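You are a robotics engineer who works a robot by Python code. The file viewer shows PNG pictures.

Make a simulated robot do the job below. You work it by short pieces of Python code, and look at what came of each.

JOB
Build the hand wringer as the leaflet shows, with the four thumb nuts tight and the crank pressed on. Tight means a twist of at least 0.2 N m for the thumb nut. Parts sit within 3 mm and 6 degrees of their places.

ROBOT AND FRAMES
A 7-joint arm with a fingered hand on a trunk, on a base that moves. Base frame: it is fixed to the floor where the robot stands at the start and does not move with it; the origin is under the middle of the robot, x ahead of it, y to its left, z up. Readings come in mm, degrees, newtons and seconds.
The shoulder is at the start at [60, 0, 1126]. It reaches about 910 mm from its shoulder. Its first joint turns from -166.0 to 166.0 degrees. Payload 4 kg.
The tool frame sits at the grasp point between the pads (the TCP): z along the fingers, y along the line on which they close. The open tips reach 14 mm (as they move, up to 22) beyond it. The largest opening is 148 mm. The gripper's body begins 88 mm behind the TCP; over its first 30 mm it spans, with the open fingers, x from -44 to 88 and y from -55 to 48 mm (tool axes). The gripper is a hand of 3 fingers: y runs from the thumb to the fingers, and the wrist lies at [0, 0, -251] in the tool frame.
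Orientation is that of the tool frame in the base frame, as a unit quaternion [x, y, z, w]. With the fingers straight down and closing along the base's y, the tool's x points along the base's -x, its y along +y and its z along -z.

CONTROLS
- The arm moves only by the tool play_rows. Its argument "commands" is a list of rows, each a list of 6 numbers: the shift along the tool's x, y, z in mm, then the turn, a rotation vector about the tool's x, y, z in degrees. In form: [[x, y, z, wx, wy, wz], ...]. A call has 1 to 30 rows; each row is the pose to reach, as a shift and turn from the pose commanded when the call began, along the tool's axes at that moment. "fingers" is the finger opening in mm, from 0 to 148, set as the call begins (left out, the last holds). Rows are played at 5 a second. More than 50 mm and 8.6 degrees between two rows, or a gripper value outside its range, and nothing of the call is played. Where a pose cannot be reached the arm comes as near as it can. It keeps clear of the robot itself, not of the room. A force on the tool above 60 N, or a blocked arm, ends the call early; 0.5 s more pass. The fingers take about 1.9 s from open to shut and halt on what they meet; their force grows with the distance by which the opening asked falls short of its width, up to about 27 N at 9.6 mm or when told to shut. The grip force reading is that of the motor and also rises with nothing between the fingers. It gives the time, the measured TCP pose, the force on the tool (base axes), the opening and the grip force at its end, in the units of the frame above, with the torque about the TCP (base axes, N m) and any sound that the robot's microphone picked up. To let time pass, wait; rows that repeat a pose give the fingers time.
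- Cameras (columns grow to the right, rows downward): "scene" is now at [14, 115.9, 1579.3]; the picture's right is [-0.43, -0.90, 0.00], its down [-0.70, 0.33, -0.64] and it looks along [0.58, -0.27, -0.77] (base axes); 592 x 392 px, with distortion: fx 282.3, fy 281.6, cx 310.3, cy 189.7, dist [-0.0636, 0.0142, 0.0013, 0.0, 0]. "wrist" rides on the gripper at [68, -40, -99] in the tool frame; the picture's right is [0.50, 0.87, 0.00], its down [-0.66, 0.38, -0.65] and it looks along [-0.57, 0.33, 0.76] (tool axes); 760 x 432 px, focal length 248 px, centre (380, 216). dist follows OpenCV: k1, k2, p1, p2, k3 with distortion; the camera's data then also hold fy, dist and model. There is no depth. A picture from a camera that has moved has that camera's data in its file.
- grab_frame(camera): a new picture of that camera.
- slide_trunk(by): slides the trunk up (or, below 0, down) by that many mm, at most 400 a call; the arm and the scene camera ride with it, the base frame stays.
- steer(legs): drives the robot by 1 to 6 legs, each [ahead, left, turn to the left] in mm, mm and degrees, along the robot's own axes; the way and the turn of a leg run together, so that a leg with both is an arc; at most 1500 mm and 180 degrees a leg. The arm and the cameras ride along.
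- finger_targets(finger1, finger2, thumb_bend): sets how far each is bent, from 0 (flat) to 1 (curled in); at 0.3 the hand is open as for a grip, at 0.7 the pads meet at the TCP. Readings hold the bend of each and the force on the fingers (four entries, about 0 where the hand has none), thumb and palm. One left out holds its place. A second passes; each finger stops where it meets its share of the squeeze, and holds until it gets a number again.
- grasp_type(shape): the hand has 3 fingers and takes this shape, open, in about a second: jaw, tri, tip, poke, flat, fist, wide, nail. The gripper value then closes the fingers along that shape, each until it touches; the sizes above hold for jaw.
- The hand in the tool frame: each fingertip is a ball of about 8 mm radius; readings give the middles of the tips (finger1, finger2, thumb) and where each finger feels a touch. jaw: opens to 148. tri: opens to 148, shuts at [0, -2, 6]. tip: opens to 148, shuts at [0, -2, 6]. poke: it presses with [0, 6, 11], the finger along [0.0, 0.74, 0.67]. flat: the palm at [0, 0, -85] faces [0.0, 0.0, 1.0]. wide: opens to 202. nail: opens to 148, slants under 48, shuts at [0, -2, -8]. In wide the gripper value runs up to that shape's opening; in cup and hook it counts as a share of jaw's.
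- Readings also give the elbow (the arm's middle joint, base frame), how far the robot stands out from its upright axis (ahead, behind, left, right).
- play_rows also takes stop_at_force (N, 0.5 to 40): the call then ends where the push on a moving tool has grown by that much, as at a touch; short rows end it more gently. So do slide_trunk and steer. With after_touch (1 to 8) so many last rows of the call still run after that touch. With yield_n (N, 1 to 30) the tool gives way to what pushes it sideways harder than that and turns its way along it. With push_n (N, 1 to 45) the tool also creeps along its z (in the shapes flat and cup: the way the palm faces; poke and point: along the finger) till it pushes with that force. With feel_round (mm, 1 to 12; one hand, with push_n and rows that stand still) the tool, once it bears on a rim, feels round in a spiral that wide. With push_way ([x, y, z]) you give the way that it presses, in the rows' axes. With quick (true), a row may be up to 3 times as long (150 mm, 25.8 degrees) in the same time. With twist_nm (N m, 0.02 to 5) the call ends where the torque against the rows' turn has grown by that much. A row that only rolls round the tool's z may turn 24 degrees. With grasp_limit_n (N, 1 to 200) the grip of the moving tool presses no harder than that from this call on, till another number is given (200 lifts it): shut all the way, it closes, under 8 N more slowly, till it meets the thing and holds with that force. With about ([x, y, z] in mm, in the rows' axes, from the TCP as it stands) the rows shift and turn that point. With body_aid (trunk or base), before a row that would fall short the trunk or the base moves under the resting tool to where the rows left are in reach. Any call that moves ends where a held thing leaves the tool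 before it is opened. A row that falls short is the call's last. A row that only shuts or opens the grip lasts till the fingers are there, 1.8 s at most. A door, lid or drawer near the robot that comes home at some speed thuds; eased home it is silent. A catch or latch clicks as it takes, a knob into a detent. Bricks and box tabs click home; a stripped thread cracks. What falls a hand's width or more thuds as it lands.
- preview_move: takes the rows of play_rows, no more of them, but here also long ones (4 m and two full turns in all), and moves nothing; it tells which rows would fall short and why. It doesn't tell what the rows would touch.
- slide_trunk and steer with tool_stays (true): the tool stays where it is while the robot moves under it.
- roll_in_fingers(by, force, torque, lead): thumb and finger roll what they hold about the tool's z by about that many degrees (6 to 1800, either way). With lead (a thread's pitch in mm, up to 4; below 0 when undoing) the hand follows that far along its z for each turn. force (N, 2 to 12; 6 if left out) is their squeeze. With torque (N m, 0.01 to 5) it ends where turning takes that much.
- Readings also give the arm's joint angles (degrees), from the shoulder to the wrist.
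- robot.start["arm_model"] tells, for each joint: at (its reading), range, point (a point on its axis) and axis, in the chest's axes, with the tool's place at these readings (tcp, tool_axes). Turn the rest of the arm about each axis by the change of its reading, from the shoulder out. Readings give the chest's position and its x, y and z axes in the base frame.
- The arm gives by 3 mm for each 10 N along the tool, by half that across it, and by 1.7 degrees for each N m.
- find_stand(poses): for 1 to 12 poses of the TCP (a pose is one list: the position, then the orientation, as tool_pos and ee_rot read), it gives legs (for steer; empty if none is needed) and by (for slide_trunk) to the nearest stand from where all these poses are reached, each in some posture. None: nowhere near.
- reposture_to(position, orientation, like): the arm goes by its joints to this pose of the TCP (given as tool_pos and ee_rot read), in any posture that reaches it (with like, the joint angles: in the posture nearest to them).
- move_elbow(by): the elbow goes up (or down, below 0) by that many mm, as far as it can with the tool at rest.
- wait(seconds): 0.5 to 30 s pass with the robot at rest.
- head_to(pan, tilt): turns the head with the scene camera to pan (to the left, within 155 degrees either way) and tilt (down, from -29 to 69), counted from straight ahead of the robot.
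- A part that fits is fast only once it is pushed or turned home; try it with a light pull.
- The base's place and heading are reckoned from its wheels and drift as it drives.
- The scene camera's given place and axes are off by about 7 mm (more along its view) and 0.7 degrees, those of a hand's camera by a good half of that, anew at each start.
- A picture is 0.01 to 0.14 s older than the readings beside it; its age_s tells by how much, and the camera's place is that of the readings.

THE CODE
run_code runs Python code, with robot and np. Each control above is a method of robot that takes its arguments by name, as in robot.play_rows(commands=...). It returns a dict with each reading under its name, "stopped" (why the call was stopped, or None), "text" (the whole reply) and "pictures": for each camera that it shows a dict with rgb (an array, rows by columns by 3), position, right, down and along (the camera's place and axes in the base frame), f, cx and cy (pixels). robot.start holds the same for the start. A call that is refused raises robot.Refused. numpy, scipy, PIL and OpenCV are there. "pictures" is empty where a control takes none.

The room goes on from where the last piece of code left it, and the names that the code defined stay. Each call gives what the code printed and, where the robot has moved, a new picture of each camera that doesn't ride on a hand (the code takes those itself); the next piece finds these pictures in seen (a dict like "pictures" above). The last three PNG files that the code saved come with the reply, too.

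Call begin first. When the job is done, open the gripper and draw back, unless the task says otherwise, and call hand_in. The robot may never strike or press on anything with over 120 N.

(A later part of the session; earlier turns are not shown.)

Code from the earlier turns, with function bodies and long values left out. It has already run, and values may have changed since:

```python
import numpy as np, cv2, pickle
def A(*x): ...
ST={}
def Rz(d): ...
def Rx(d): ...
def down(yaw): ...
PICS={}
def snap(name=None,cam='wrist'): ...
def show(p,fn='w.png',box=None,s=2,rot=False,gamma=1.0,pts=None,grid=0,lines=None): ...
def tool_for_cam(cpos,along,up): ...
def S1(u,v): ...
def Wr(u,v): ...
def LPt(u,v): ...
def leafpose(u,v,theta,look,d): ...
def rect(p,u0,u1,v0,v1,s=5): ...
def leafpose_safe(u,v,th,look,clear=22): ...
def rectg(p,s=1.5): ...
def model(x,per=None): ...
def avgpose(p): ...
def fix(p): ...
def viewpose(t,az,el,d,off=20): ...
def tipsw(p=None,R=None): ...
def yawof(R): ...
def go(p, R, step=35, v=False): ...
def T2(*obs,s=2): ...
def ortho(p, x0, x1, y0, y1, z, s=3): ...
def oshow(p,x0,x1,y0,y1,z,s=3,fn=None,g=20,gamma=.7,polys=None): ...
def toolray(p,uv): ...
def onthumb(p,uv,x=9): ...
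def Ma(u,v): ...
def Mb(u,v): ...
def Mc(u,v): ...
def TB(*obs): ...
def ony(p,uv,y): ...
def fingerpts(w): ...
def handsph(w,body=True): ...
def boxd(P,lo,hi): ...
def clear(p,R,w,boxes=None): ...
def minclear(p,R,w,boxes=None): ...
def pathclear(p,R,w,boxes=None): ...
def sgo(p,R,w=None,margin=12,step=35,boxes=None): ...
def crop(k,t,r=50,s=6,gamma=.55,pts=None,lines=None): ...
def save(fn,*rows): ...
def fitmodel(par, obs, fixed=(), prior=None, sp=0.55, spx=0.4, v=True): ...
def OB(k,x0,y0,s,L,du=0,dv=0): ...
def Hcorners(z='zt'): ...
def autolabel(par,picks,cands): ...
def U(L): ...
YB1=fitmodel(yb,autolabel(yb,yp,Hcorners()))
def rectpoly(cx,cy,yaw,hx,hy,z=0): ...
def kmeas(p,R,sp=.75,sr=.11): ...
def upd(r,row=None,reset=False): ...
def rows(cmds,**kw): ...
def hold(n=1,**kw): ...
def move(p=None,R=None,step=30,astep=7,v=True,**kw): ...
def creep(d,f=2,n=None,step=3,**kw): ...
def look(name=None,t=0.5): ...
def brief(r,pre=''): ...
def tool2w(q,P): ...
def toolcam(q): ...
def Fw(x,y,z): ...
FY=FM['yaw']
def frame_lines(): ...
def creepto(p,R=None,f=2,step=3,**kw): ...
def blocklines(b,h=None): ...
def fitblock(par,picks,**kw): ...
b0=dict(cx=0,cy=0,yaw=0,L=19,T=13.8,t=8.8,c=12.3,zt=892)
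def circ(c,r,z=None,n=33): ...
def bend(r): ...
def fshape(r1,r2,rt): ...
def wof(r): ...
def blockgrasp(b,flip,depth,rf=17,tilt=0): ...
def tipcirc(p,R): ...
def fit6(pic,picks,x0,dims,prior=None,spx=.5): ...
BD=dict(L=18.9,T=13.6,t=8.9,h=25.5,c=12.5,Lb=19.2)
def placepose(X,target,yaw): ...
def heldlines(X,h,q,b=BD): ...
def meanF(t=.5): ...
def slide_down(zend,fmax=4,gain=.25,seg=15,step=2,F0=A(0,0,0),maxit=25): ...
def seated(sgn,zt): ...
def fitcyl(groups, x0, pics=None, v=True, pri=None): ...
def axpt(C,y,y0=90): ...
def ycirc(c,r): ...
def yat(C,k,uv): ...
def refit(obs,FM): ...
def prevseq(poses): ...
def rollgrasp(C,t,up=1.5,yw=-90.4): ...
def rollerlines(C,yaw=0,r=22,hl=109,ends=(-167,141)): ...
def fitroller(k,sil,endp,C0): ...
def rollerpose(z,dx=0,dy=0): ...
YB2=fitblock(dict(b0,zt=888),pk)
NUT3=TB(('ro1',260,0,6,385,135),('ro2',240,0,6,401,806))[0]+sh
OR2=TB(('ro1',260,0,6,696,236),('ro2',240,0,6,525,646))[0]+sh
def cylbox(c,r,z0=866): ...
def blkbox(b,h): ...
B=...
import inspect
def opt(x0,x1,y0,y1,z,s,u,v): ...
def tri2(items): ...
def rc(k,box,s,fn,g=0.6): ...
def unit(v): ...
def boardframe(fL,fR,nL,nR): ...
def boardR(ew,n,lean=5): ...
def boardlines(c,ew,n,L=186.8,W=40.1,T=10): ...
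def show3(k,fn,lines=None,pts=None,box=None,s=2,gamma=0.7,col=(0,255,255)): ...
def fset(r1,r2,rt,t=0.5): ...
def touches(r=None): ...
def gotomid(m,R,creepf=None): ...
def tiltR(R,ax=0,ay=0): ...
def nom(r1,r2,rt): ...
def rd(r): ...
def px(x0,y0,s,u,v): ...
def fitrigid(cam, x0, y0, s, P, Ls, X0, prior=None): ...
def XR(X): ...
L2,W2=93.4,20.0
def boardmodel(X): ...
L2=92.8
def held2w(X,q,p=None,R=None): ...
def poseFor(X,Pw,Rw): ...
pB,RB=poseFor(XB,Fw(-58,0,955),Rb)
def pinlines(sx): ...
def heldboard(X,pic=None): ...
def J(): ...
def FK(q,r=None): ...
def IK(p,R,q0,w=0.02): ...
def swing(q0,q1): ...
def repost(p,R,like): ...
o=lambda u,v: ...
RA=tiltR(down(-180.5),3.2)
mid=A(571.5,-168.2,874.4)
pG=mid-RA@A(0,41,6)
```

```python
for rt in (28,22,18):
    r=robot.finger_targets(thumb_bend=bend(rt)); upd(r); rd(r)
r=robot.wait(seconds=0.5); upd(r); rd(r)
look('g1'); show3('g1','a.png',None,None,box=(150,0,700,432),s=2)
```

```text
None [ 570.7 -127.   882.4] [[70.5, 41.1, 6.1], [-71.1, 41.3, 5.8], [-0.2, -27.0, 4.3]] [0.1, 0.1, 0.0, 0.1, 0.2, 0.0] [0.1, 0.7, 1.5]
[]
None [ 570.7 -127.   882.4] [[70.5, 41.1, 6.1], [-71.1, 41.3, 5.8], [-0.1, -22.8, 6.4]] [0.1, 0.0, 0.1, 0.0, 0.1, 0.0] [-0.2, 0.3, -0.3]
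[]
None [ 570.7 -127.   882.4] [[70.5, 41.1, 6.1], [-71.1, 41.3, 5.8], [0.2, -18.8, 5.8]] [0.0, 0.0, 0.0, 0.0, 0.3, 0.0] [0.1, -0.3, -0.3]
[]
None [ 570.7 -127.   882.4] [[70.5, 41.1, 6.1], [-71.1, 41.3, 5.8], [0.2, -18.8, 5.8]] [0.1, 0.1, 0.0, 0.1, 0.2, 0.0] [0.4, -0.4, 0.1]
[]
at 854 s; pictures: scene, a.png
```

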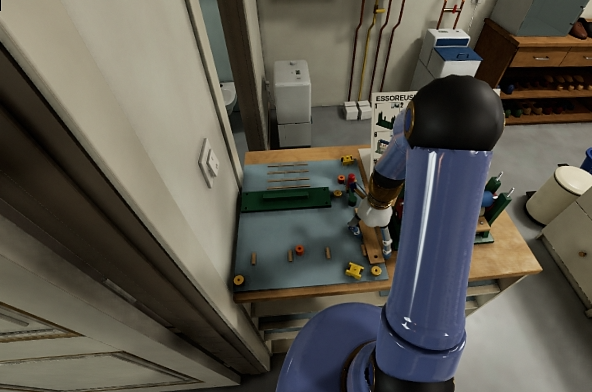

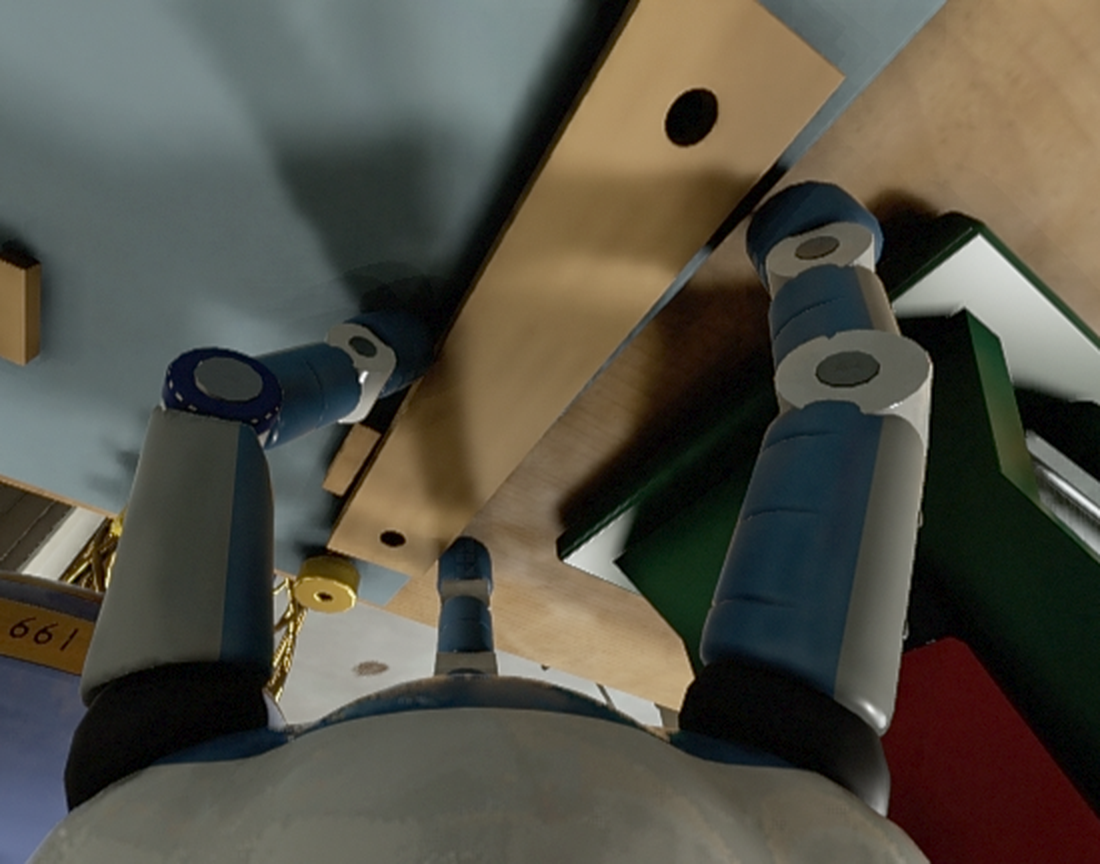

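```python
for i in range(5):
    rows([[0,0,0.5,0,0,0]]*2); r=ST['r']; rd(r)
    if max(r['finger forces'])>0.6: break
rows([[0,0,-0.7,0,0,0]]*2); rd(ST['r'])
r=robot.finger_targets(finger1=bend(82),finger2=bend(82),thumb_bend=bend(14)); upd(r); rd(r)
r=robot.finger_targets(thumb_bend=bend(6)); upd(r); rd(r)
r=robot.wait(seconds=0.5); upd(r); rd(r)
```

```text
None [ 570.7 -127.   882.4] [[70.5, 41.1, 6.1], [-71.1, 41.3, 5.8], [0.2, -18.8, 5.8]] [0.0, 0.0, 0.0, 0.0, 0.2, 0.0] [0.0, 0.9, 0.4]
[]
None [ 571.2 -127.1  881.3] [[70.5, 41.1, 6.1], [-71.1, 41.3, 5.8], [0.5, -18.5, 5.3]] [0.1, 0.2, 0.0, 0.0, 0.4, 0.0] [0.9, 1.1, -0.6]
[]
None [ 571.3 -127.2  880.9] [[70.5, 41.1, 6.1], [-71.1, 41.3, 5.8], [0.1, -17.1, 4.2]] [0.0, 0.0, 0.0, 0.0, 0.0, 0.1] [-0.3, -0.3, 0.4]
[]
None [ 571.2 -128.5  880.9] [[70.5, 41.1, 6.1], [-71.1, 41.3, 5.8], [-0.5, -15.2, 3.8]] [0.3, 0.3, 0.2, 0.1, 0.4, 0.0] [0.5, 0.1, 0.5]
[]
None [ 570.9 -128.5  881.2] [[70.5, 41.1, 6.1], [-71.1, 41.3, 5.8], [0.2, -18.0, 5.2]] [0.1, 0.0, 0.1, 0.1, 3.4, 0.0] [0.3, -0.9, 3.7]
['touch: [-, -, [-0.2, -18.4, 14.3]]']
None [ 570.9 -128.4  881.1] [[70.5, 41.1, 6.1], [-71.1, 41.3, 5.8], [0.0, -17.4, 5.0]] [0.1, 0.0, 0.1, 0.0, 1.6, 0.1] [0.3, -0.8, 1.5]
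['touch: [-, -, [0.0, -17.5, 13.7]]']
None [ 571.  -129.6  881. ] [[72.1, 38.6, 6.1], [-72.0, 39.1, 6.5], [0.4, -18.3, 2.8]] [1.3, 1.0, 0.0, 0.1, 0.1, 0.0] [0.5, -1.8, 1.1]
['touch: [[72.4, 33.5, 11.1], [-72.6, 32.4, 11.3], -]']
None [ 572.2 -130.   882.9] [[71.1, 41.9, 5.3], [-72.0, 41.8, 6.1], [0.0, -9.1, 6.0]] [5.3, 6.4, 0.0, 0.0, 10.6, 0.1] [-0.7, -3.3, 7.0]
['touch: [[71.3, 35.4, 3.9], [-70.7, 35.4, 3.3], [0.4, -5.6, 7.6]]']
None [ 572.3 -129.6  882.5] [[71.6, 36.9, 6.9], [-72.0, 36.6, 7.6], [0.3, -14.6, 6.1]] [5.6, 5.9, 0.0, 0.0, 12.7, 0.0] [0.2, -2.3, 4.5]
['touch: [[71.3, 31.0, 5.5], [-71.7, 32.4, 5.1], [0.9, -10.0, 7.9]]']
at 862 s; pictures: scene
```

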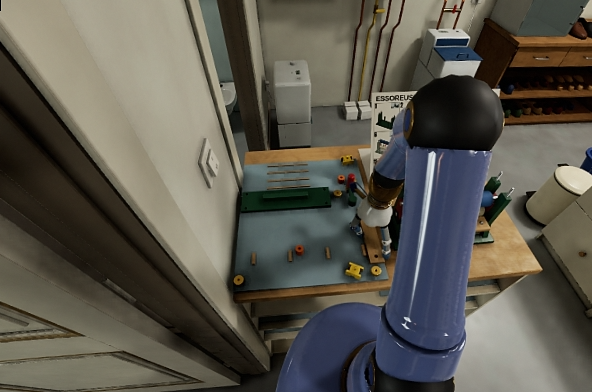

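```python
rows([[0,0,-1.5,0,0,0]]*2); rd(ST['r'])
r=robot.finger_targets(thumb_bend=bend(4)); upd(r); rd(r)
r=robot.wait(seconds=0.5); upd(r); rd(r)
look('g1'); show3('g1','a.png',None,None,box=(280,0,620,330),s=3)
```

```text
None [ 570.5 -128.5  883.7] [[71.1, 36.1, 7.4], [-72.0, 36.6, 7.6], [0.2, -14.3, 7.5]] [5.3, 5.5, 0.1, 0.0, 9.9, 0.1] [-0.5, 0.3, 1.2]
['touch: [[70.8, 31.2, 6.0], [-70.4, 30.8, 4.7], [-0.3, -9.0, 6.3]]']
None [ 570.5 -128.6  884.2] [[70.9, 46.9, 5.6], [-70.7, 42.9, 5.7], [-0.2, -6.3, 7.2]] [5.1, 7.0, 0.0, 0.1, 12.0, 0.0] [1.1, 0.3, 1.4]
['touch: [[70.5, 40.9, 3.6], [-71.1, 37.1, 5.6], [-0.5, -0.3, 7.0]]']
None [ 570.5 -128.7  884.2] [[71.5, 49.4, 5.3], [-72.2, 40.1, 5.7], [-0.2, -6.3, 7.2]] [5.9, 8.2, 0.1, 0.1, 15.9, 0.1] [0.9, -1.6, 2.2]
['touch: [[70.9, 43.3, 2.0], [-71.1, 35.2, 5.2], [0.6, -1.5, 7.8]]']
at 865 s; pictures: scene, a.png
```

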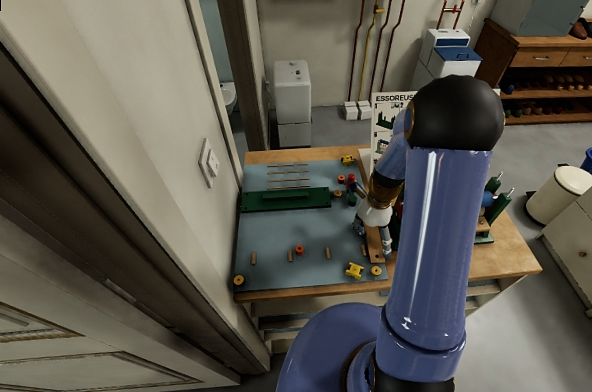

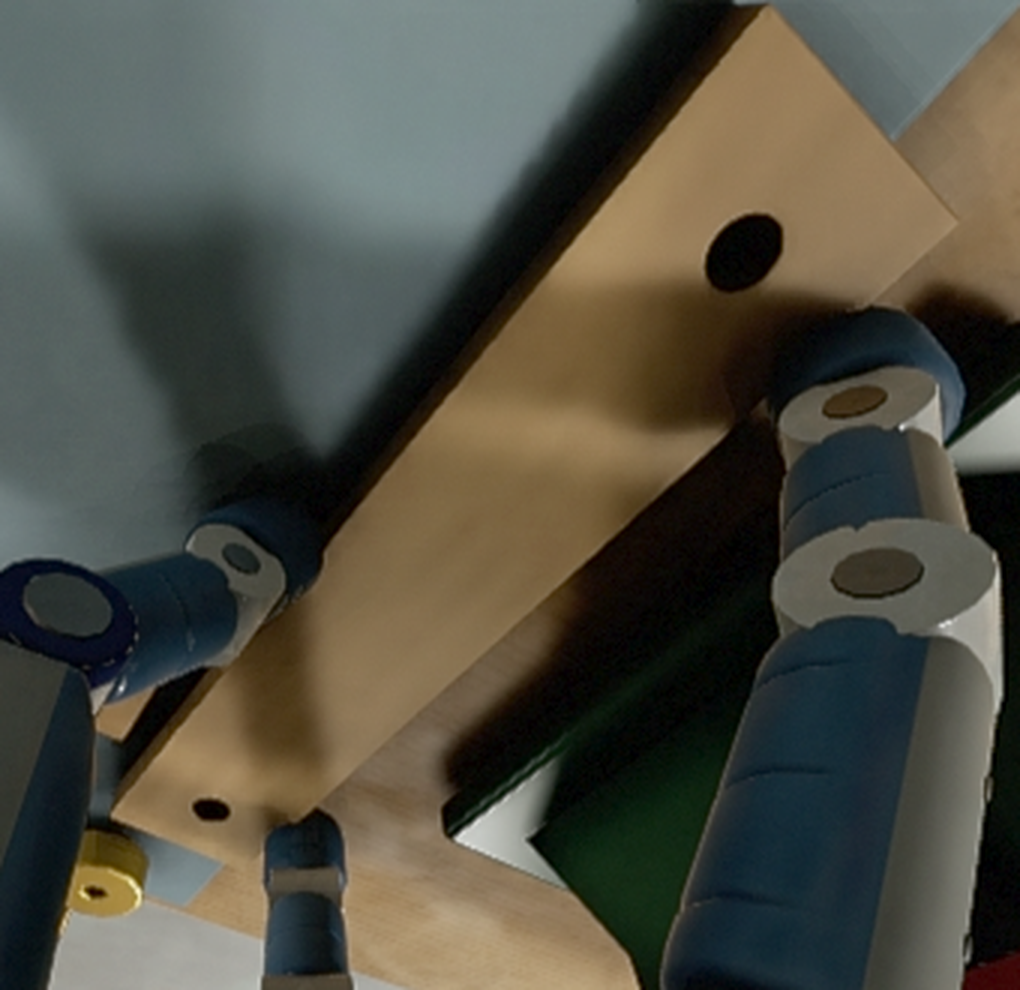

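```python
rows([[0,0,-1.5,0,0,0],[0,0,-3,0,0,0],[0,0,-3,0,0,0]]); rd(ST['r'])
for i in range(3):
    r=robot.wait(seconds=1); upd(r); rd(r)
```

```text
None [ 571.4 -129.   886.3] [[71.5, 49.4, 5.3], [-72.2, 40.1, 5.7], [-0.7, -6.9, 6.8]] [5.8, 7.6, 0.0, 0.0, 13.4, 0.1] [-0.1, 1.3, 0.0]
['touch: [[70.2, 42.1, 3.6], [-71.4, 33.8, 4.2], [0.7, -2.3, 7.3]]']
None [ 571.4 -129.   886.3] [[71.5, 49.4, 5.3], [-72.2, 40.1, 5.7], [-0.7, -6.9, 6.8]] [5.8, 7.7, 0.1, 0.1, 13.5, 0.1] [0.2, 0.1, 0.1]
['touch: [[70.4, 42.6, 4.1], [-70.1, 34.2, 5.7], [1.0, -2.0, 7.3]]']
None [ 571.4 -129.   886.3] [[71.5, 49.4, 5.3], [-72.2, 40.1, 5.7], [-0.7, -6.9, 6.8]] [5.8, 7.6, 0.1, 0.0, 13.6, 0.0] [0.2, -0.1, -0.1]
['touch: [[70.0, 42.3, 3.3], [-70.5, 34.5, 5.2], [0.0, -1.9, 7.2]]']
None [ 571.4 -129.   886.3] [[71.5, 49.4, 5.3], [-72.2, 40.1, 5.7], [-0.7, -6.9, 6.8]] [5.9, 7.7, 0.0, 0.0, 13.4, 0.0] [0.2, -0.2, -0.2]
['touch: [[69.9, 41.6, 3.7], [-70.9, 33.3, 4.5], [-0.5, -1.9, 6.8]]']
at 869 s; pictures: scene
```

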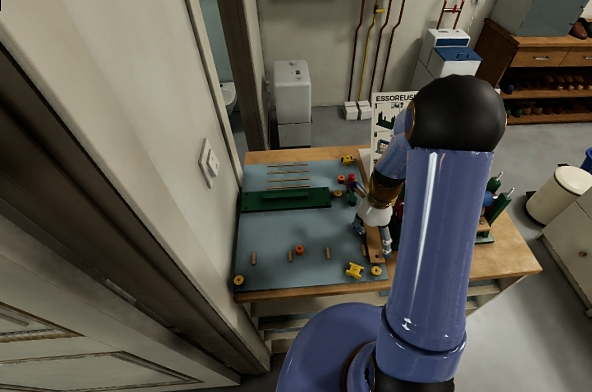

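```python
upd(ST['r'],reset=True)
for d in (A(0,0,12),A(0,5,40),A(0,25,50)):
    move(ST['p']+d,RA,step=5 if d[2]<20 else 12,v=False); r=ST['r']; rd(r)
    if r['stopped']: break
look('g2'); show3('g2','a.png',None,None,box=(280,0,620,320),s=4)
```

```text
None [ 572.1 -128.3  898.8] [[71.5, 49.4, 5.3], [-72.2, 40.1, 5.7], [-0.7, -6.9, 6.8]] [5.8, 7.6, 0.0, 0.1, 13.3, 0.0] [-1.2, 0.2, -0.1]
['touch: [[69.7, 42.1, 4.7], [-70.8, 34.4, 5.0], [-0.1, -2.2, 7.1]]']
None [ 571.9 -124.1  937.5] [[71.5, 49.4, 5.3], [-73.1, 39.0, 5.5], [-0.7, -6.9, 6.8]] [5.8, 7.6, 0.0, 0.0, 13.4, 0.0] [0.5, 0.1, 0.3]
['touch: [[69.1, 41.9, 3.9], [-70.6, 33.9, 5.2], [0.2, -2.1, 7.3]]']
None [571.9 -98.7 987.6] [[71.5, 49.4, 5.3], [-73.1, 39.0, 5.5], [-0.7, -6.9, 6.8]] [5.8, 7.5, 0.0, 0.0, 13.4, 0.0] [-0.1, -0.2, -0.6]
['touch: [[70.9, 41.5, 3.6], [-71.6, 32.9, 5.7], [0.0, -1.6, 7.0]]']
at 873 s; pictures: scene, a.png
```

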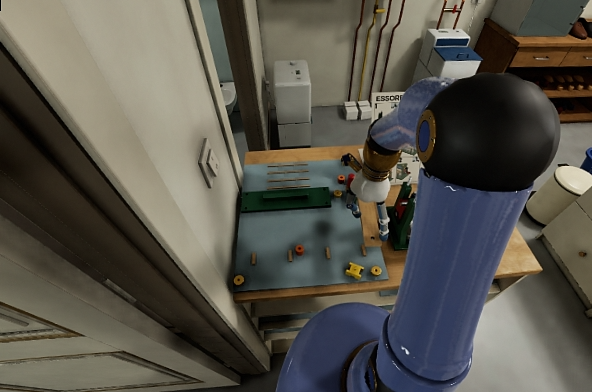

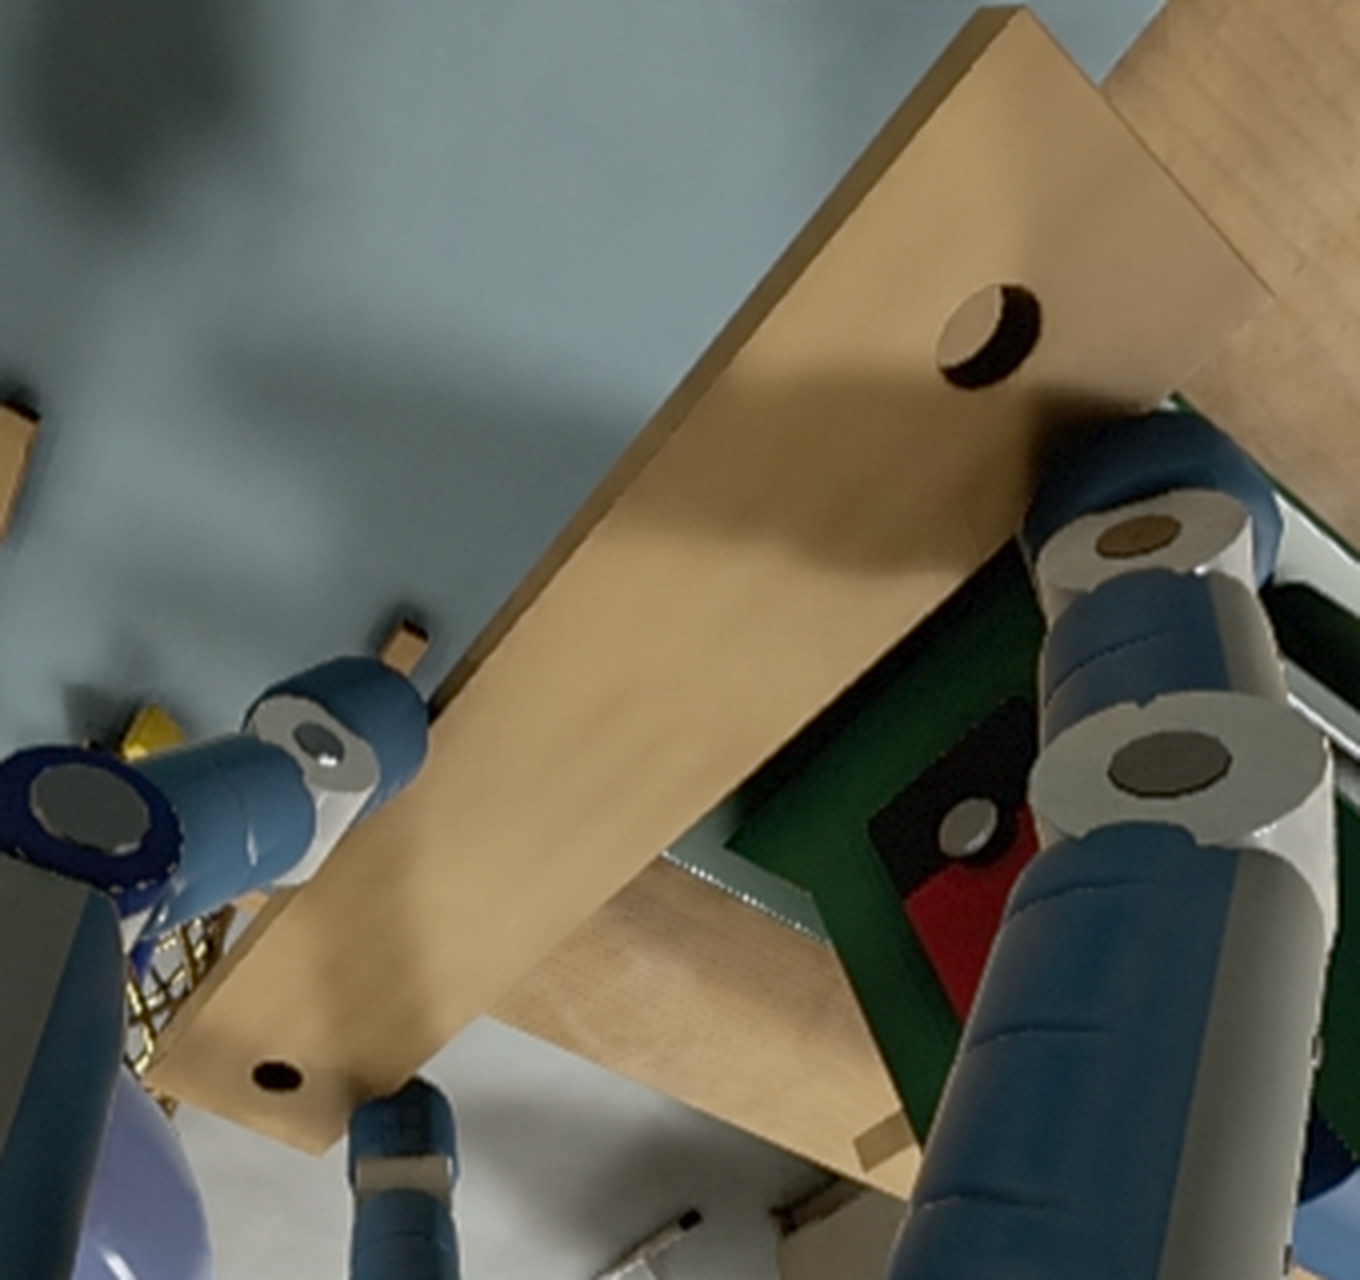

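```python
cam=toolcam(PICS['g2'])
P=[((-75,0,0),(989,337)),((75,0,0),(277,1077)),((-L2,W2,0),(1276,300)),((-L2,-W2,0),(1024,6)),((-L2,-W2,-10),(980,6)),((L2,-W2,0),(150,1086)),((L2,W2,0),(324,1157))]
Ls=[((-L2,-W2,0),(L2,-W2,0),(480,668)),((-L2,W2,0),(L2,W2,0),(1017,537)),((-L2,W2,0),(L2,W2,0),(662,853)),((-L2,W2,0),(L2,W2,0),(482,1015))]
XB=fitrigid(cam,280,0,4,P,Ls,A(0,16,-4,4,0,0))
Rb=Rz(FY-270)@Rx(1.0)
pB,RB=poseFor(XB,Fw(58,0,955),Rb); print(pB,RB[:,2],yawof(RB))
def inframe(P): 
    d=Rz(-FY)@(P-Fw(0,0,0)); return d
for t in ST['r']['fingertips']: print(inframe(pB+RB@A(*t)))
print(prevseq([(A(600,-110,1100),down(-200)),(A(640,-250,1110),down(-240)),(pB+A(0,0,140),RB),(pB,RB)]))
print(IK(pB,RB,A(25,30,0,90,0,60,140)))
print(minclear(pB,RB,148,B), minclear(pB+A(12,0,140),RB,148,B), clear(pB+A(12,0,60),RB,148,B))
```

```text
X [-1.62 18.66 -5.33  2.47  0.2  -3.43] 
res [ 0.31  0.52  1.02 -0.18  0.41 -0.21  0.06 -0.22 -0.63  0.25 -1.56 -0.51  0.14  0.08  0.63 -0.59  0.09  0.1 ]
sd [0.12 0.13 0.22 0.41 0.19 0.1 ]
[ 663.53 -348.16  960.82] [ 0.03  0.   -1.  ] 92.3907743819406
[ 31.5  -71.58 954.01]
[ 33.25  73.38 954.56]
[ 83.41   3.85 954.2 ]
every row is in reach
(array([ 29.5 ,  40.8 ,  -2.71,  82.33,   3.34,  55.81, 144.22]), np.float64(0.00026929522582325714))
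(32.9, 'frameL') (45.1, 'frameR') {'wall': 529.9, 'trimN': 552.9, 'trimF': 542.0, 'switch': 513.4, 'table': 144.5, 'leaflet': 63.1, 'leafback': 137.0, 'frameL': 32.9, 'frameR': 33.2, 'handle': 193.1, 'nut3': 225.4, 'or2': 251.3, 'y2': 250.4, 'blue': 272.4}
at 873 s; pictures: scene
```

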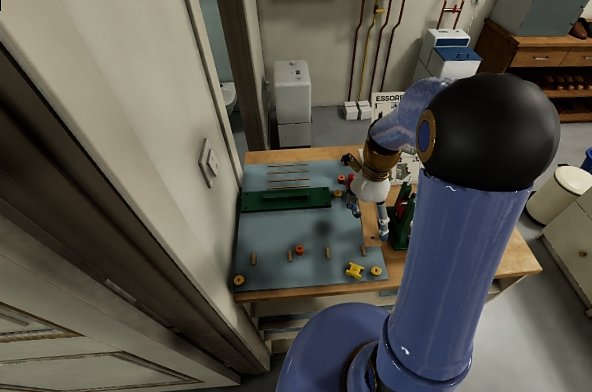

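```python
for p,R in [(A(605,-100,1100),down(-190)),(A(640,-230,1112),down(-230)),(pB+A(0,0,150),RB)]:
    move(p,R,step=25,astep=6,v=False); J(); assert not ST['r']['stopped']
move(pB+A(-15,0,78),RB,step=15,v=False)
move(pB+A(-20,0,72),RB,step=15,v=False); print(ST['p']-pB,ST['mp']-pB); rd(ST['r'])
look('g3')
show3('g3','a.png',pinlines(58)+heldboard(XB),None,box=(280,0,620,320),s=4)
```

```text
joints [ -2.  11.  -7. 103.   1.  66.  95.] turn [80.0, -270.0] elbow [ 295.  -72. 1452.]
joints [  9.  21. -15.  87.   5.  72. 116.] turn [60.0, -340.0] elbow [ 348. -103. 1428.]
joints [ 18.  35. -23.  68.  14.  79. 138.] turn [40.0, -340.0] elbow [ 401. -148. 1383.]
[-20.04  -0.37  72.17] [-20.13  -1.24  72.58]
None [ 643.4 -349.4 1033.4] [[71.5, 49.4, 5.3], [-73.1, 39.0, 5.5], [-0.7, -6.9, 6.8]] [5.9, 7.4, 0.0, 0.0, 13.3, 0.0] [-0.1, 0.2, -0.6]
['touch: [[70.5, 43.4, 4.1], [-71.6, 34.0, 5.3], [-0.1, -1.7, 7.1]]']
at 881 s; pictures: scene, a.png
```

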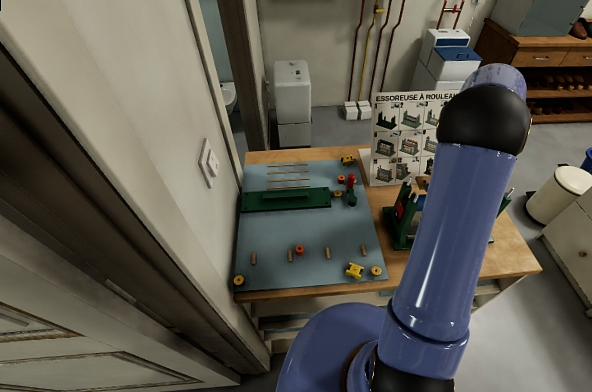

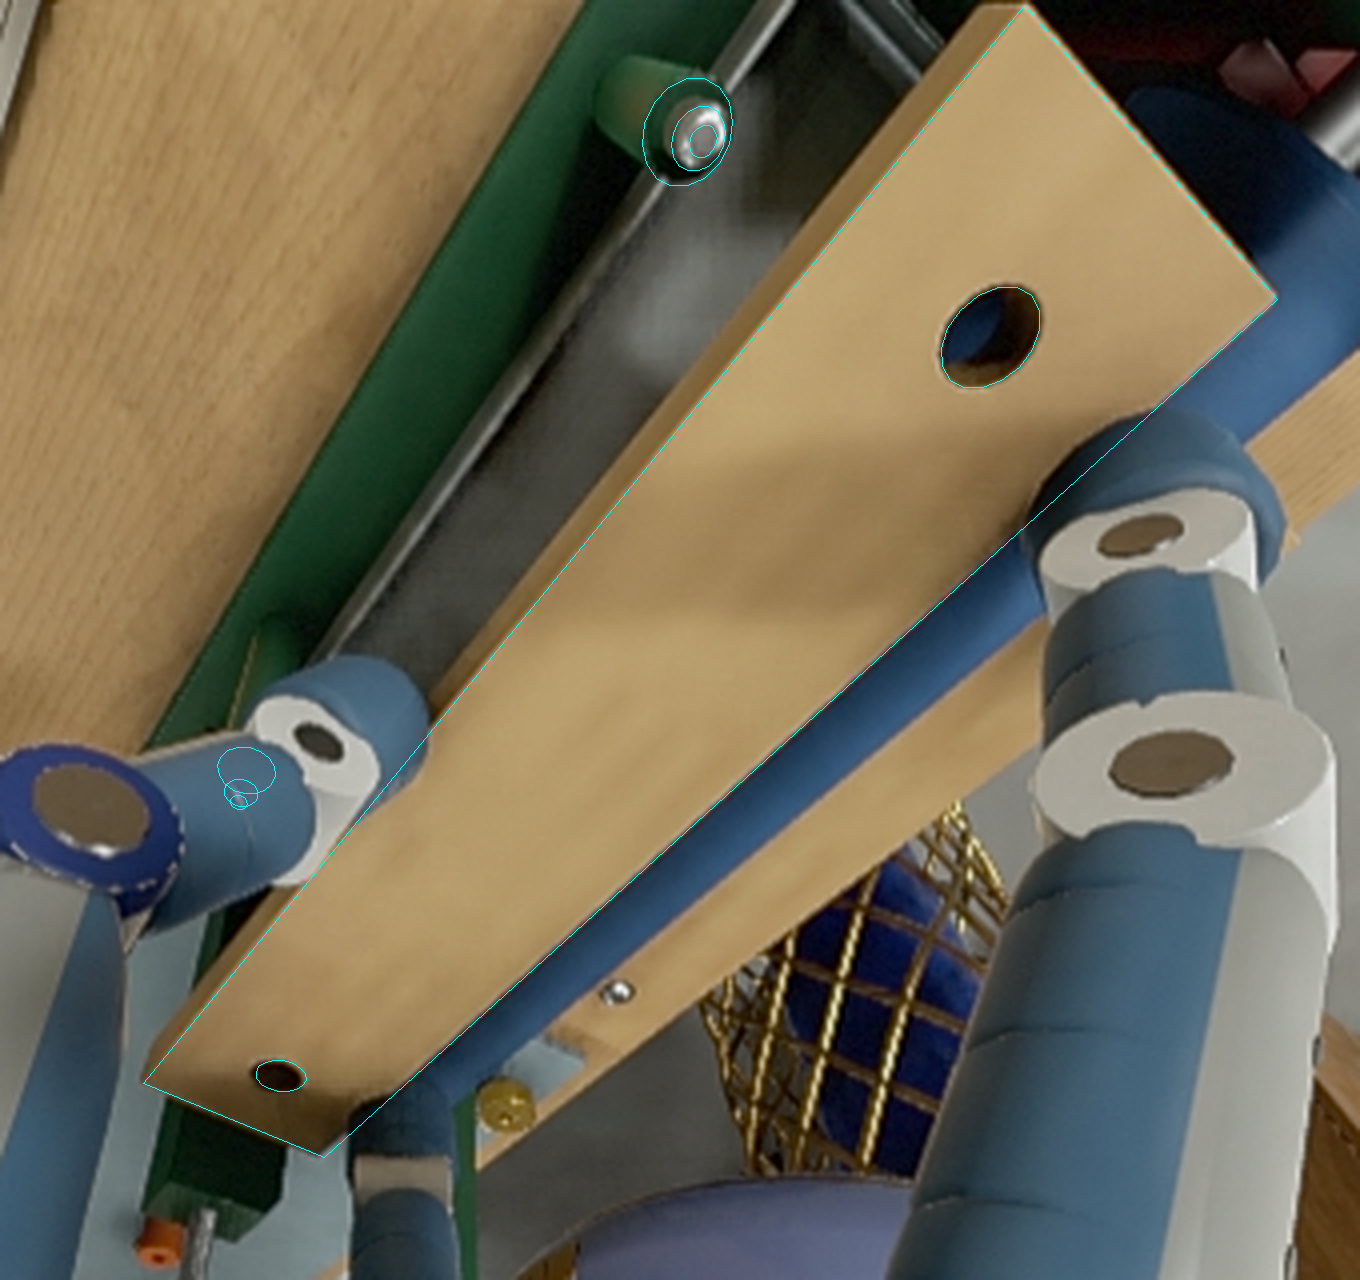

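```python
pB2=pB+A(0,-0.4,0)
move(pB2+A(7,0,70),RB,step=15,v=False)
creepto(pB2+A(7,0,18),RB,3,4); rd(ST['r'])
creepto(pB2+A(0,0,16),RB,3,2); rd(ST['r']); print(ST['p']-pB,ST['mp']-pB)
creepto(pB2+A(0,0,-3),RB,2.5,1.5); rd(ST['r']); print(ST['p']-pB,ST['mp']-pB)
look('g4')
show3('g4','a.png',None,None,box=(280,0,620,330),s=4)
```

```text
None [ 670.7 -348.   979.3] [[71.5, 49.4, 5.3], [-73.1, 39.0, 5.5], [-0.7, -6.9, 6.8]] [5.9, 7.3, 0.0, 0.0, 13.4, 0.1] [0.5, -0.3, -1.3]
['touch: [[71.4, 43.3, 3.8], [-71.1, 34.6, 4.9], [0.1, -1.5, 6.9]]']
None [ 664.1 -347.5  977.5] [[71.5, 49.4, 5.3], [-73.1, 39.0, 5.5], [-0.7, -6.9, 6.8]] [5.8, 7.3, 0.0, 0.1, 13.3, 0.0] [0.3, 0.2, -0.7]
['touch: [[71.0, 42.8, 4.3], [-70.4, 34.5, 4.8], [-0.3, -1.6, 6.6]]']
[ 0.11 -0.19 16.14] [ 0.57  0.66 16.68]
stopped in row 13: the force on the tool changed by as much as was asked; the commanded pose now lies on the row's line, as far along as the tool got [ 665.2 -347.4  962. ] [[71.3, 48.7, 4.2], [-73.1, 39.0, 5.5], [-0.7, -6.9, 6.8]] [6.0, 7.3, 0.1, 0.0, 13.3, 0.1] [-0.9, 0.6, 0.4]
['touch: [[71.2, 42.2, 4.8], [-69.6, 34.2, 4.7], [0.2, -2.3, 7.0]]']
[1.67 0.76 1.18] [1.67 0.76 1.18]
at 890 s; pictures: scene, a.png
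```

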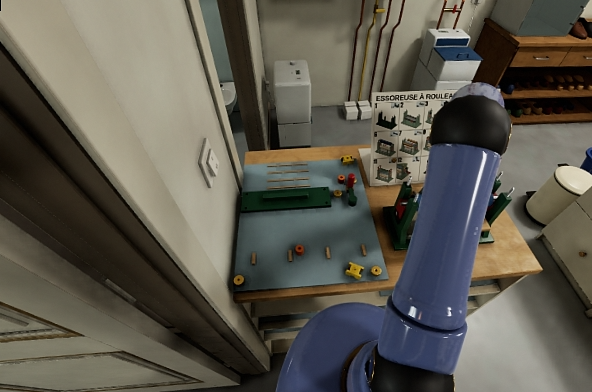

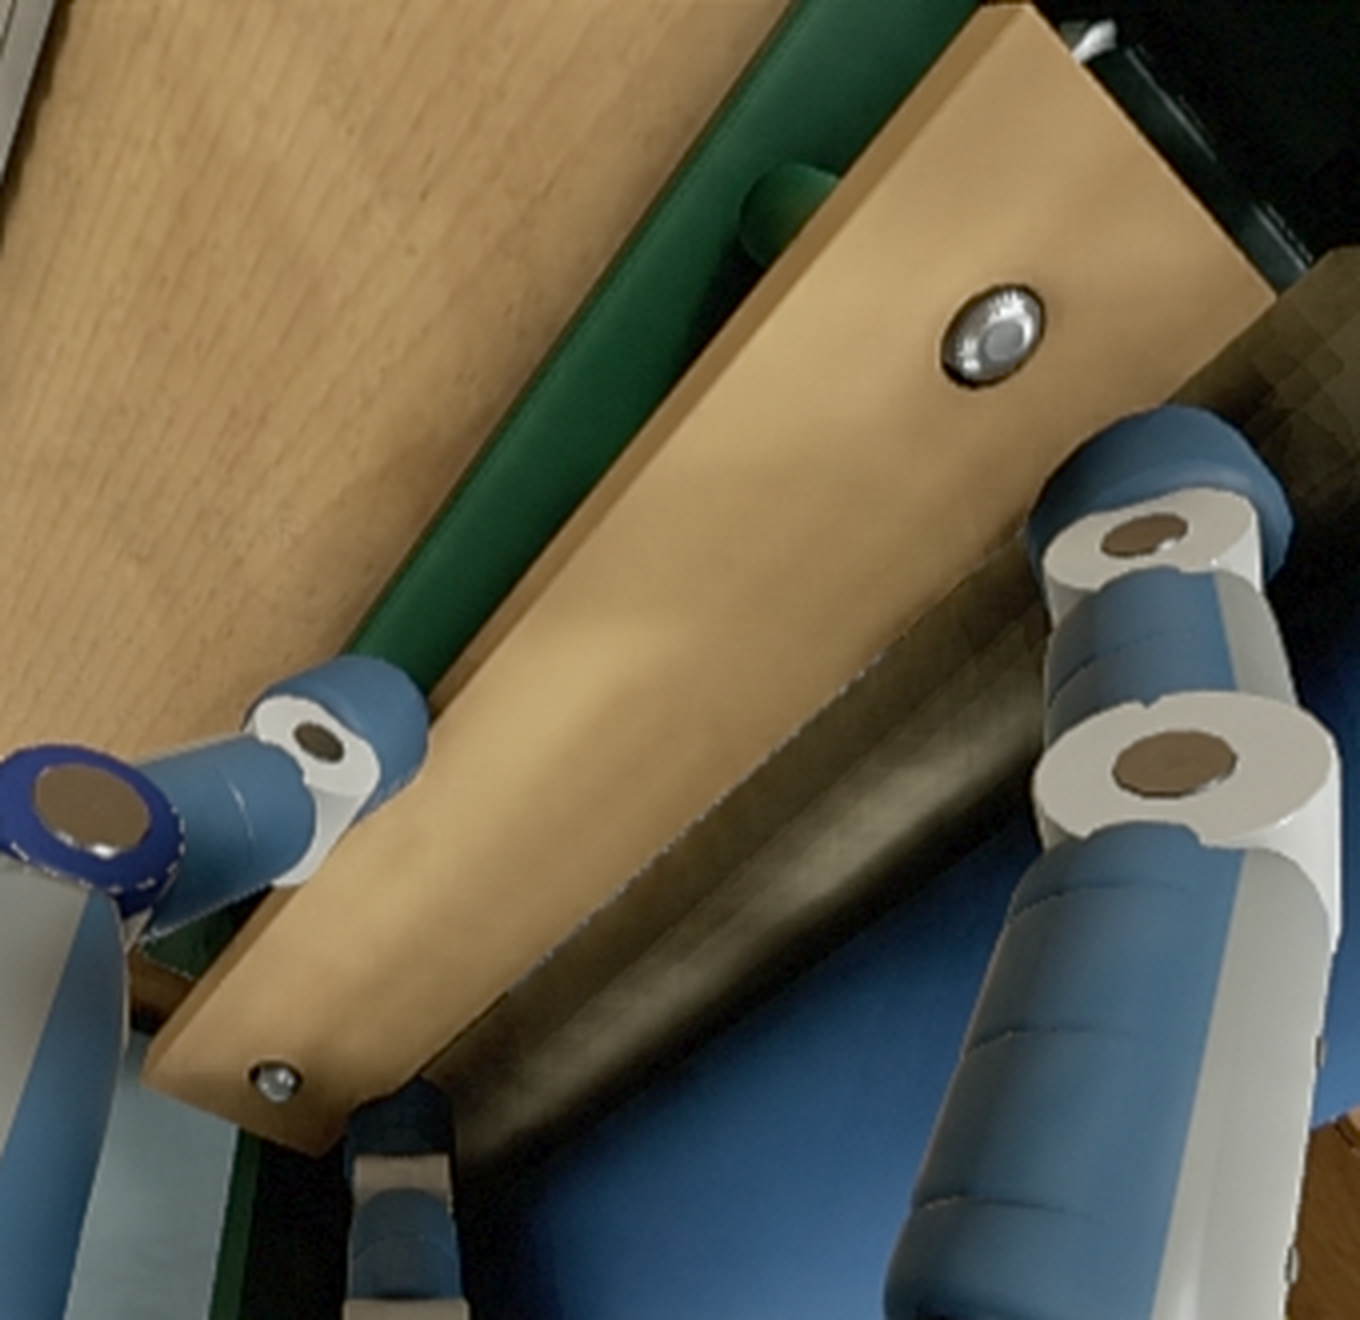

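```python
r=robot.finger_targets(finger1=bend(102),finger2=bend(88),thumb_bend=bend(26)); upd(r); rd(r)
r=robot.wait(seconds=0.7); upd(r); rd(r)
```

```text
None [ 665.1 -347.4  962. ] [[81.2, 47.6, -0.9], [-74.4, 43.2, 4.8], [0.3, -22.6, 5.1]] [0.1, 0.0, 0.0, 0.0, 0.0, 0.0] [-0.9, -0.8, 0.1]
[]
None [ 665.1 -347.4  962. ] [[80.9, 48.3, -0.6], [-74.6, 43.2, 3.8], [0.8, -23.7, 4.0]] [0.0, 0.1, 0.0, 0.0, 0.0, 0.0] [0.2, -0.4, 0.1]
[]
at 891 s; pictures: scene
```

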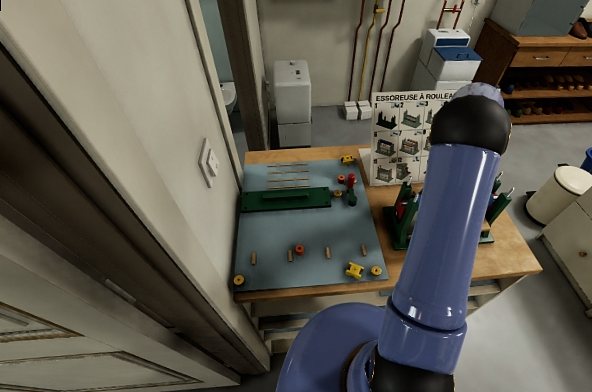

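```python
p=ST['p'].copy()
for d,st in [(A(-0.5,0,4),1.5),(A(0,0,12),2),(A(9,0,18),3),(A(12,0,70),5)]:
    creepto(p+d,RB,3,st); rd(ST['r']); assert not ST['r']['stopped']
look('g5')
cN=Fw(58,0,955); 
show3('g5','a.png',boardlines(cN,Rz(FY)@A(1,0,0),A(0,0,1),L=185.6,W=40),None,box=(280,0,620,330),s=4)
```

```text
None [ 664.  -349.2  964.4] [[82.0, 47.1, -1.2], [-74.6, 43.2, 3.8], [0.8, -23.7, 4.0]] [0.0, 0.1, 0.0, 0.0, 0.0, 0.0] [0.2, 0.5, -0.4]
[]
None [ 664.5 -346.7  974.7] [[82.0, 47.1, -1.2], [-74.6, 43.2, 3.8], [0.8, -23.7, 4.0]] [0.0, 0.0, 0.0, 0.0, 0.0, 0.0] [-0.6, -0.5, -0.3]
[]
None [ 672.7 -348.2  979.3] [[82.0, 47.1, -1.2], [-74.6, 43.2, 3.8], [0.8, -23.7, 4.0]] [0.0, 0.0, 0.1, 0.0, 0.0, 0.0] [0.1, 0.1, 0.8]
[]
None [ 676.2 -347.6 1031.2] [[82.0, 47.1, -1.2], [-74.6, 43.2, 3.8], [0.8, -23.7, 4.0]] [0.1, 0.1, 0.1, 0.0, 0.0, 0.1] [0.3, -0.3, -0.3]
[]
at 898 s; pictures: scene, a.png
```

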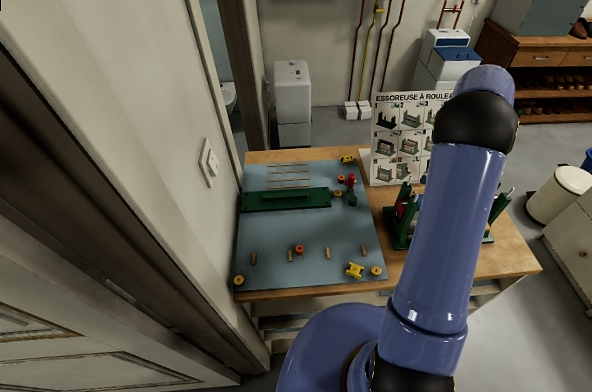

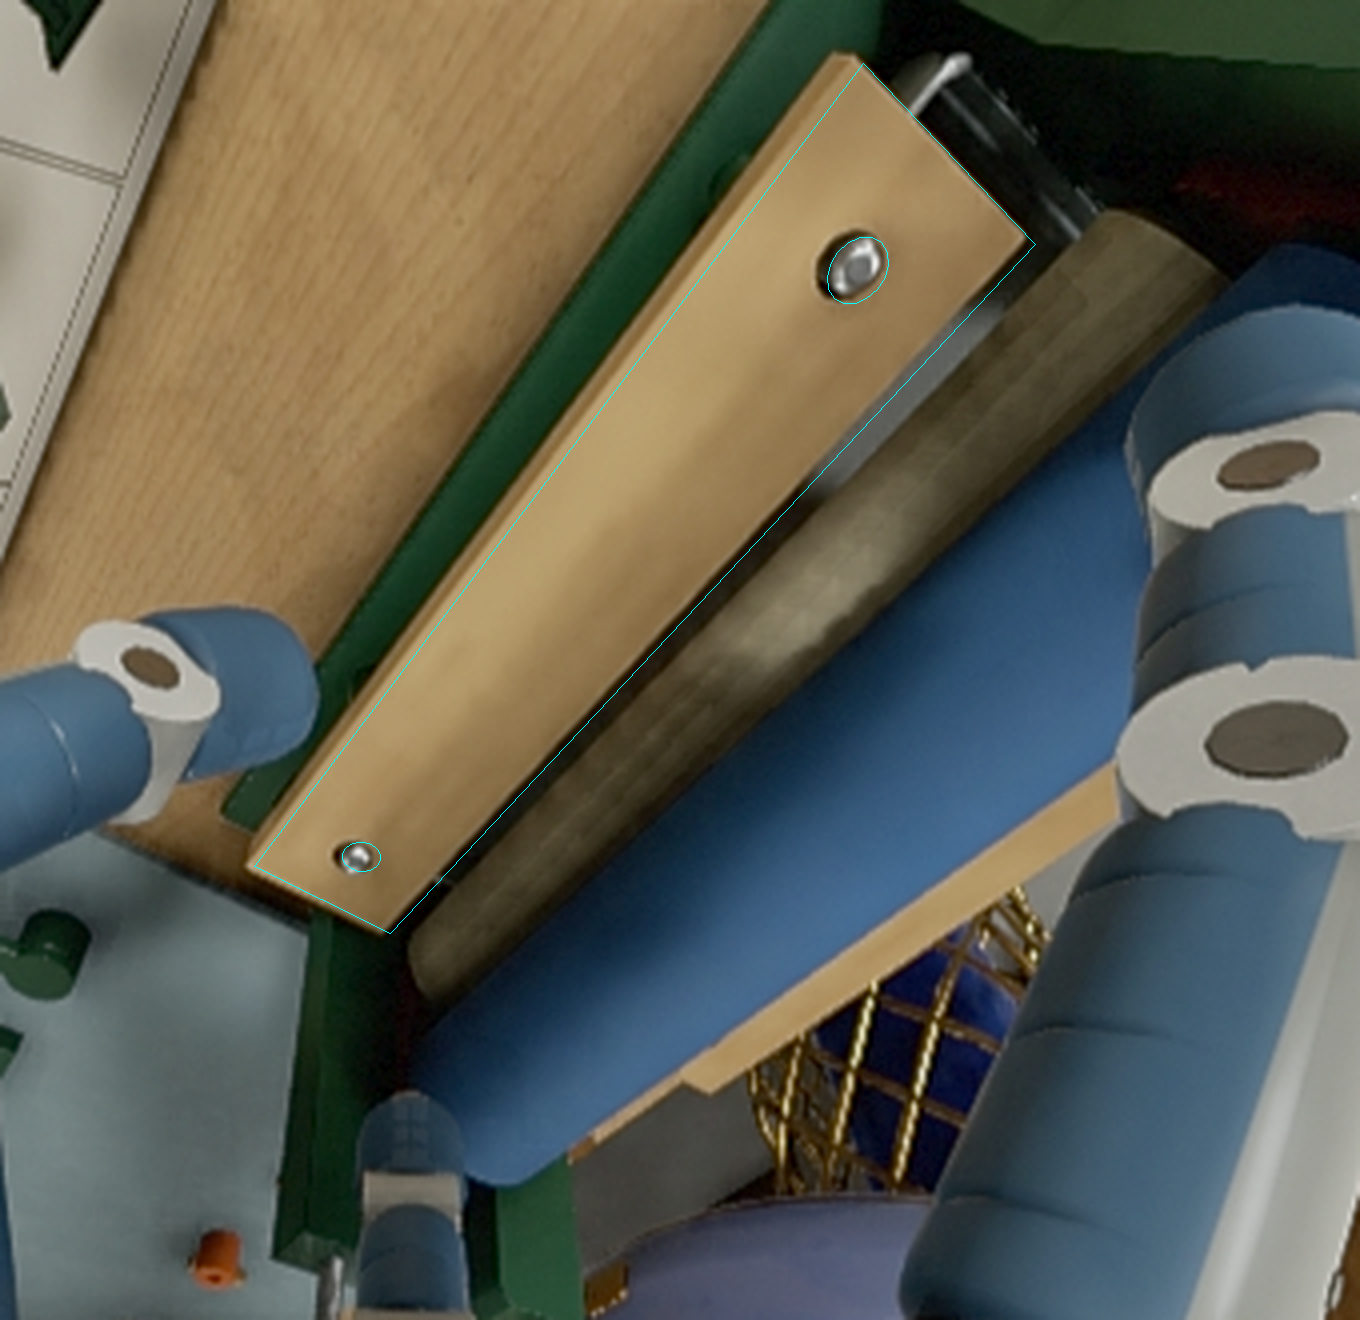

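```python
move(A(650,-348,1115),RB,step=25,v=False)
r=robot.grasp_type(shape='jaw'); upd(r)
print(BD,b0,YB1,YB2,OR2,NUT3)
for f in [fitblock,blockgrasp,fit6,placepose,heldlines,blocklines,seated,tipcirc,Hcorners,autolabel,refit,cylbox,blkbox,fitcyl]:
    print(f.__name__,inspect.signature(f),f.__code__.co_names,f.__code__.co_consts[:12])
print(Hcorners(BD) if Hcorners.__code__.co_argcount==1 else '')
```

```text
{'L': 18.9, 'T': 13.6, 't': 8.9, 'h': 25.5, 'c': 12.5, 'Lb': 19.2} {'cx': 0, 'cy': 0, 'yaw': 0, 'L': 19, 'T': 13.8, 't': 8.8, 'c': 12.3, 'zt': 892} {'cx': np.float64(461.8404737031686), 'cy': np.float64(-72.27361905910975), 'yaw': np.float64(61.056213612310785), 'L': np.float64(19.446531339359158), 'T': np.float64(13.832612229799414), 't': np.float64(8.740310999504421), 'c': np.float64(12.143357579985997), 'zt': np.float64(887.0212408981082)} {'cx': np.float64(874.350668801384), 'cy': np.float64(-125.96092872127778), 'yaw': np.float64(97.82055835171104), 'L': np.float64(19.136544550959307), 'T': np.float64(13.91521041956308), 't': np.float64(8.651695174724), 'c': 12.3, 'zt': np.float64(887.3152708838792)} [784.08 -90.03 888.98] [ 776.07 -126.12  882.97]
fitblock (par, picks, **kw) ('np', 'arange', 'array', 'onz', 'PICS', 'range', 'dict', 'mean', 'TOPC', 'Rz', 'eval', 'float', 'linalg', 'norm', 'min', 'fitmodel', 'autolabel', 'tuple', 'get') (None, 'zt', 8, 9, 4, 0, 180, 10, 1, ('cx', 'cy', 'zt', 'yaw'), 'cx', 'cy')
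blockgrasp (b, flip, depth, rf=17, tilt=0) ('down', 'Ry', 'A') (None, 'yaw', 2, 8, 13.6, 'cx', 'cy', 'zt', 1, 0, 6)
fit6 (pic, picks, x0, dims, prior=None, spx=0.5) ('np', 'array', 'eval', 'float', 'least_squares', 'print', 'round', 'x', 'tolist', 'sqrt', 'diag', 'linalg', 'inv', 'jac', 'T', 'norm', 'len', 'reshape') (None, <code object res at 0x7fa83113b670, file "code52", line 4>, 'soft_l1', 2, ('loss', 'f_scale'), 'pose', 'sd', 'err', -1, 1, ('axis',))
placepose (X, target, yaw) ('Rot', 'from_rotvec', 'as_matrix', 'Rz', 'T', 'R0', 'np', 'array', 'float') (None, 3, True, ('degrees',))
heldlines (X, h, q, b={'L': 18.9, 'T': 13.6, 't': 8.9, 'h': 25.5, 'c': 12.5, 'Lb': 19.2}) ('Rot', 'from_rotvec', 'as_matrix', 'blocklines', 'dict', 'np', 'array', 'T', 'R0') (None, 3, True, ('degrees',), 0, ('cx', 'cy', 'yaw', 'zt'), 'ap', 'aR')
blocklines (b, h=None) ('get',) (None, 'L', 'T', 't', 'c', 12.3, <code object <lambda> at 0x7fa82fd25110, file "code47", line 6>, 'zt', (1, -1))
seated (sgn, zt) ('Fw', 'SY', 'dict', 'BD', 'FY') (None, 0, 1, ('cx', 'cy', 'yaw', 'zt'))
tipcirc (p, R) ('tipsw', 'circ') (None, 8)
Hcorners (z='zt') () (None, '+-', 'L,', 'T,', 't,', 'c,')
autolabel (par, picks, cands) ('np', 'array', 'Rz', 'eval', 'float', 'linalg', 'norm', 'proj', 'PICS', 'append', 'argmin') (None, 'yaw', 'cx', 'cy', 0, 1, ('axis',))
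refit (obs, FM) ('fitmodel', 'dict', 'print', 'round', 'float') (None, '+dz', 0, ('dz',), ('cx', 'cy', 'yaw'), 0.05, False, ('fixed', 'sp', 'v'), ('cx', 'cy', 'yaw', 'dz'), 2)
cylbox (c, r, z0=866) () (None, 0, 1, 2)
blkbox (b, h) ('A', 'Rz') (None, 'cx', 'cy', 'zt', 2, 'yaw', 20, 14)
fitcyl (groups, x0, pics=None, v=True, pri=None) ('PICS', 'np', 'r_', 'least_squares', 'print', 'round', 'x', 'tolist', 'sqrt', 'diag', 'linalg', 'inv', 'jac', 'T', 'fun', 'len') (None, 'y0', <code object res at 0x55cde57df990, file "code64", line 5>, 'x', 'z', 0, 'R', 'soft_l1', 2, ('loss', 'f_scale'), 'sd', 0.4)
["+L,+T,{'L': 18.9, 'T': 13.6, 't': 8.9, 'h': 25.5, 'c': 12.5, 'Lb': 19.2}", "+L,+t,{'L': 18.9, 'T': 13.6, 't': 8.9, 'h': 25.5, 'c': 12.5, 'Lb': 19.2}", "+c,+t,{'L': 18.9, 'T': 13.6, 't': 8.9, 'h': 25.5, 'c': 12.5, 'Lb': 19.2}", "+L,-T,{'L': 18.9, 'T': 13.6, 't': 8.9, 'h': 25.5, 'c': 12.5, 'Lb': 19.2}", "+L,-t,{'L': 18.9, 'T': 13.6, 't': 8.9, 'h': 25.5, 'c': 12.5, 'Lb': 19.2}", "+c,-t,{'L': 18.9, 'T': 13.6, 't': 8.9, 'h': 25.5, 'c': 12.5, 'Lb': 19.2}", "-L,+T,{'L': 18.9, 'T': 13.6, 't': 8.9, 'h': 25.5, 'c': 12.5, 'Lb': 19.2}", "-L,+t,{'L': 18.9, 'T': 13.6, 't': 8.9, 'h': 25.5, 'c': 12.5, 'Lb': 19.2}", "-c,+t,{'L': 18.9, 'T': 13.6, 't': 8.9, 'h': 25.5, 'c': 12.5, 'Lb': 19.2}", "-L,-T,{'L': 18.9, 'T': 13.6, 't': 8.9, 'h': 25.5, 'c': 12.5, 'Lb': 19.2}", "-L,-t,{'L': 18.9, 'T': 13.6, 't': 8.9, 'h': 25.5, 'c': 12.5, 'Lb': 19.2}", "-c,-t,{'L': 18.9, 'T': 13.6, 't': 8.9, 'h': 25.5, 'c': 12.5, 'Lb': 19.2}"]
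at 900 s; pictures: scene
```

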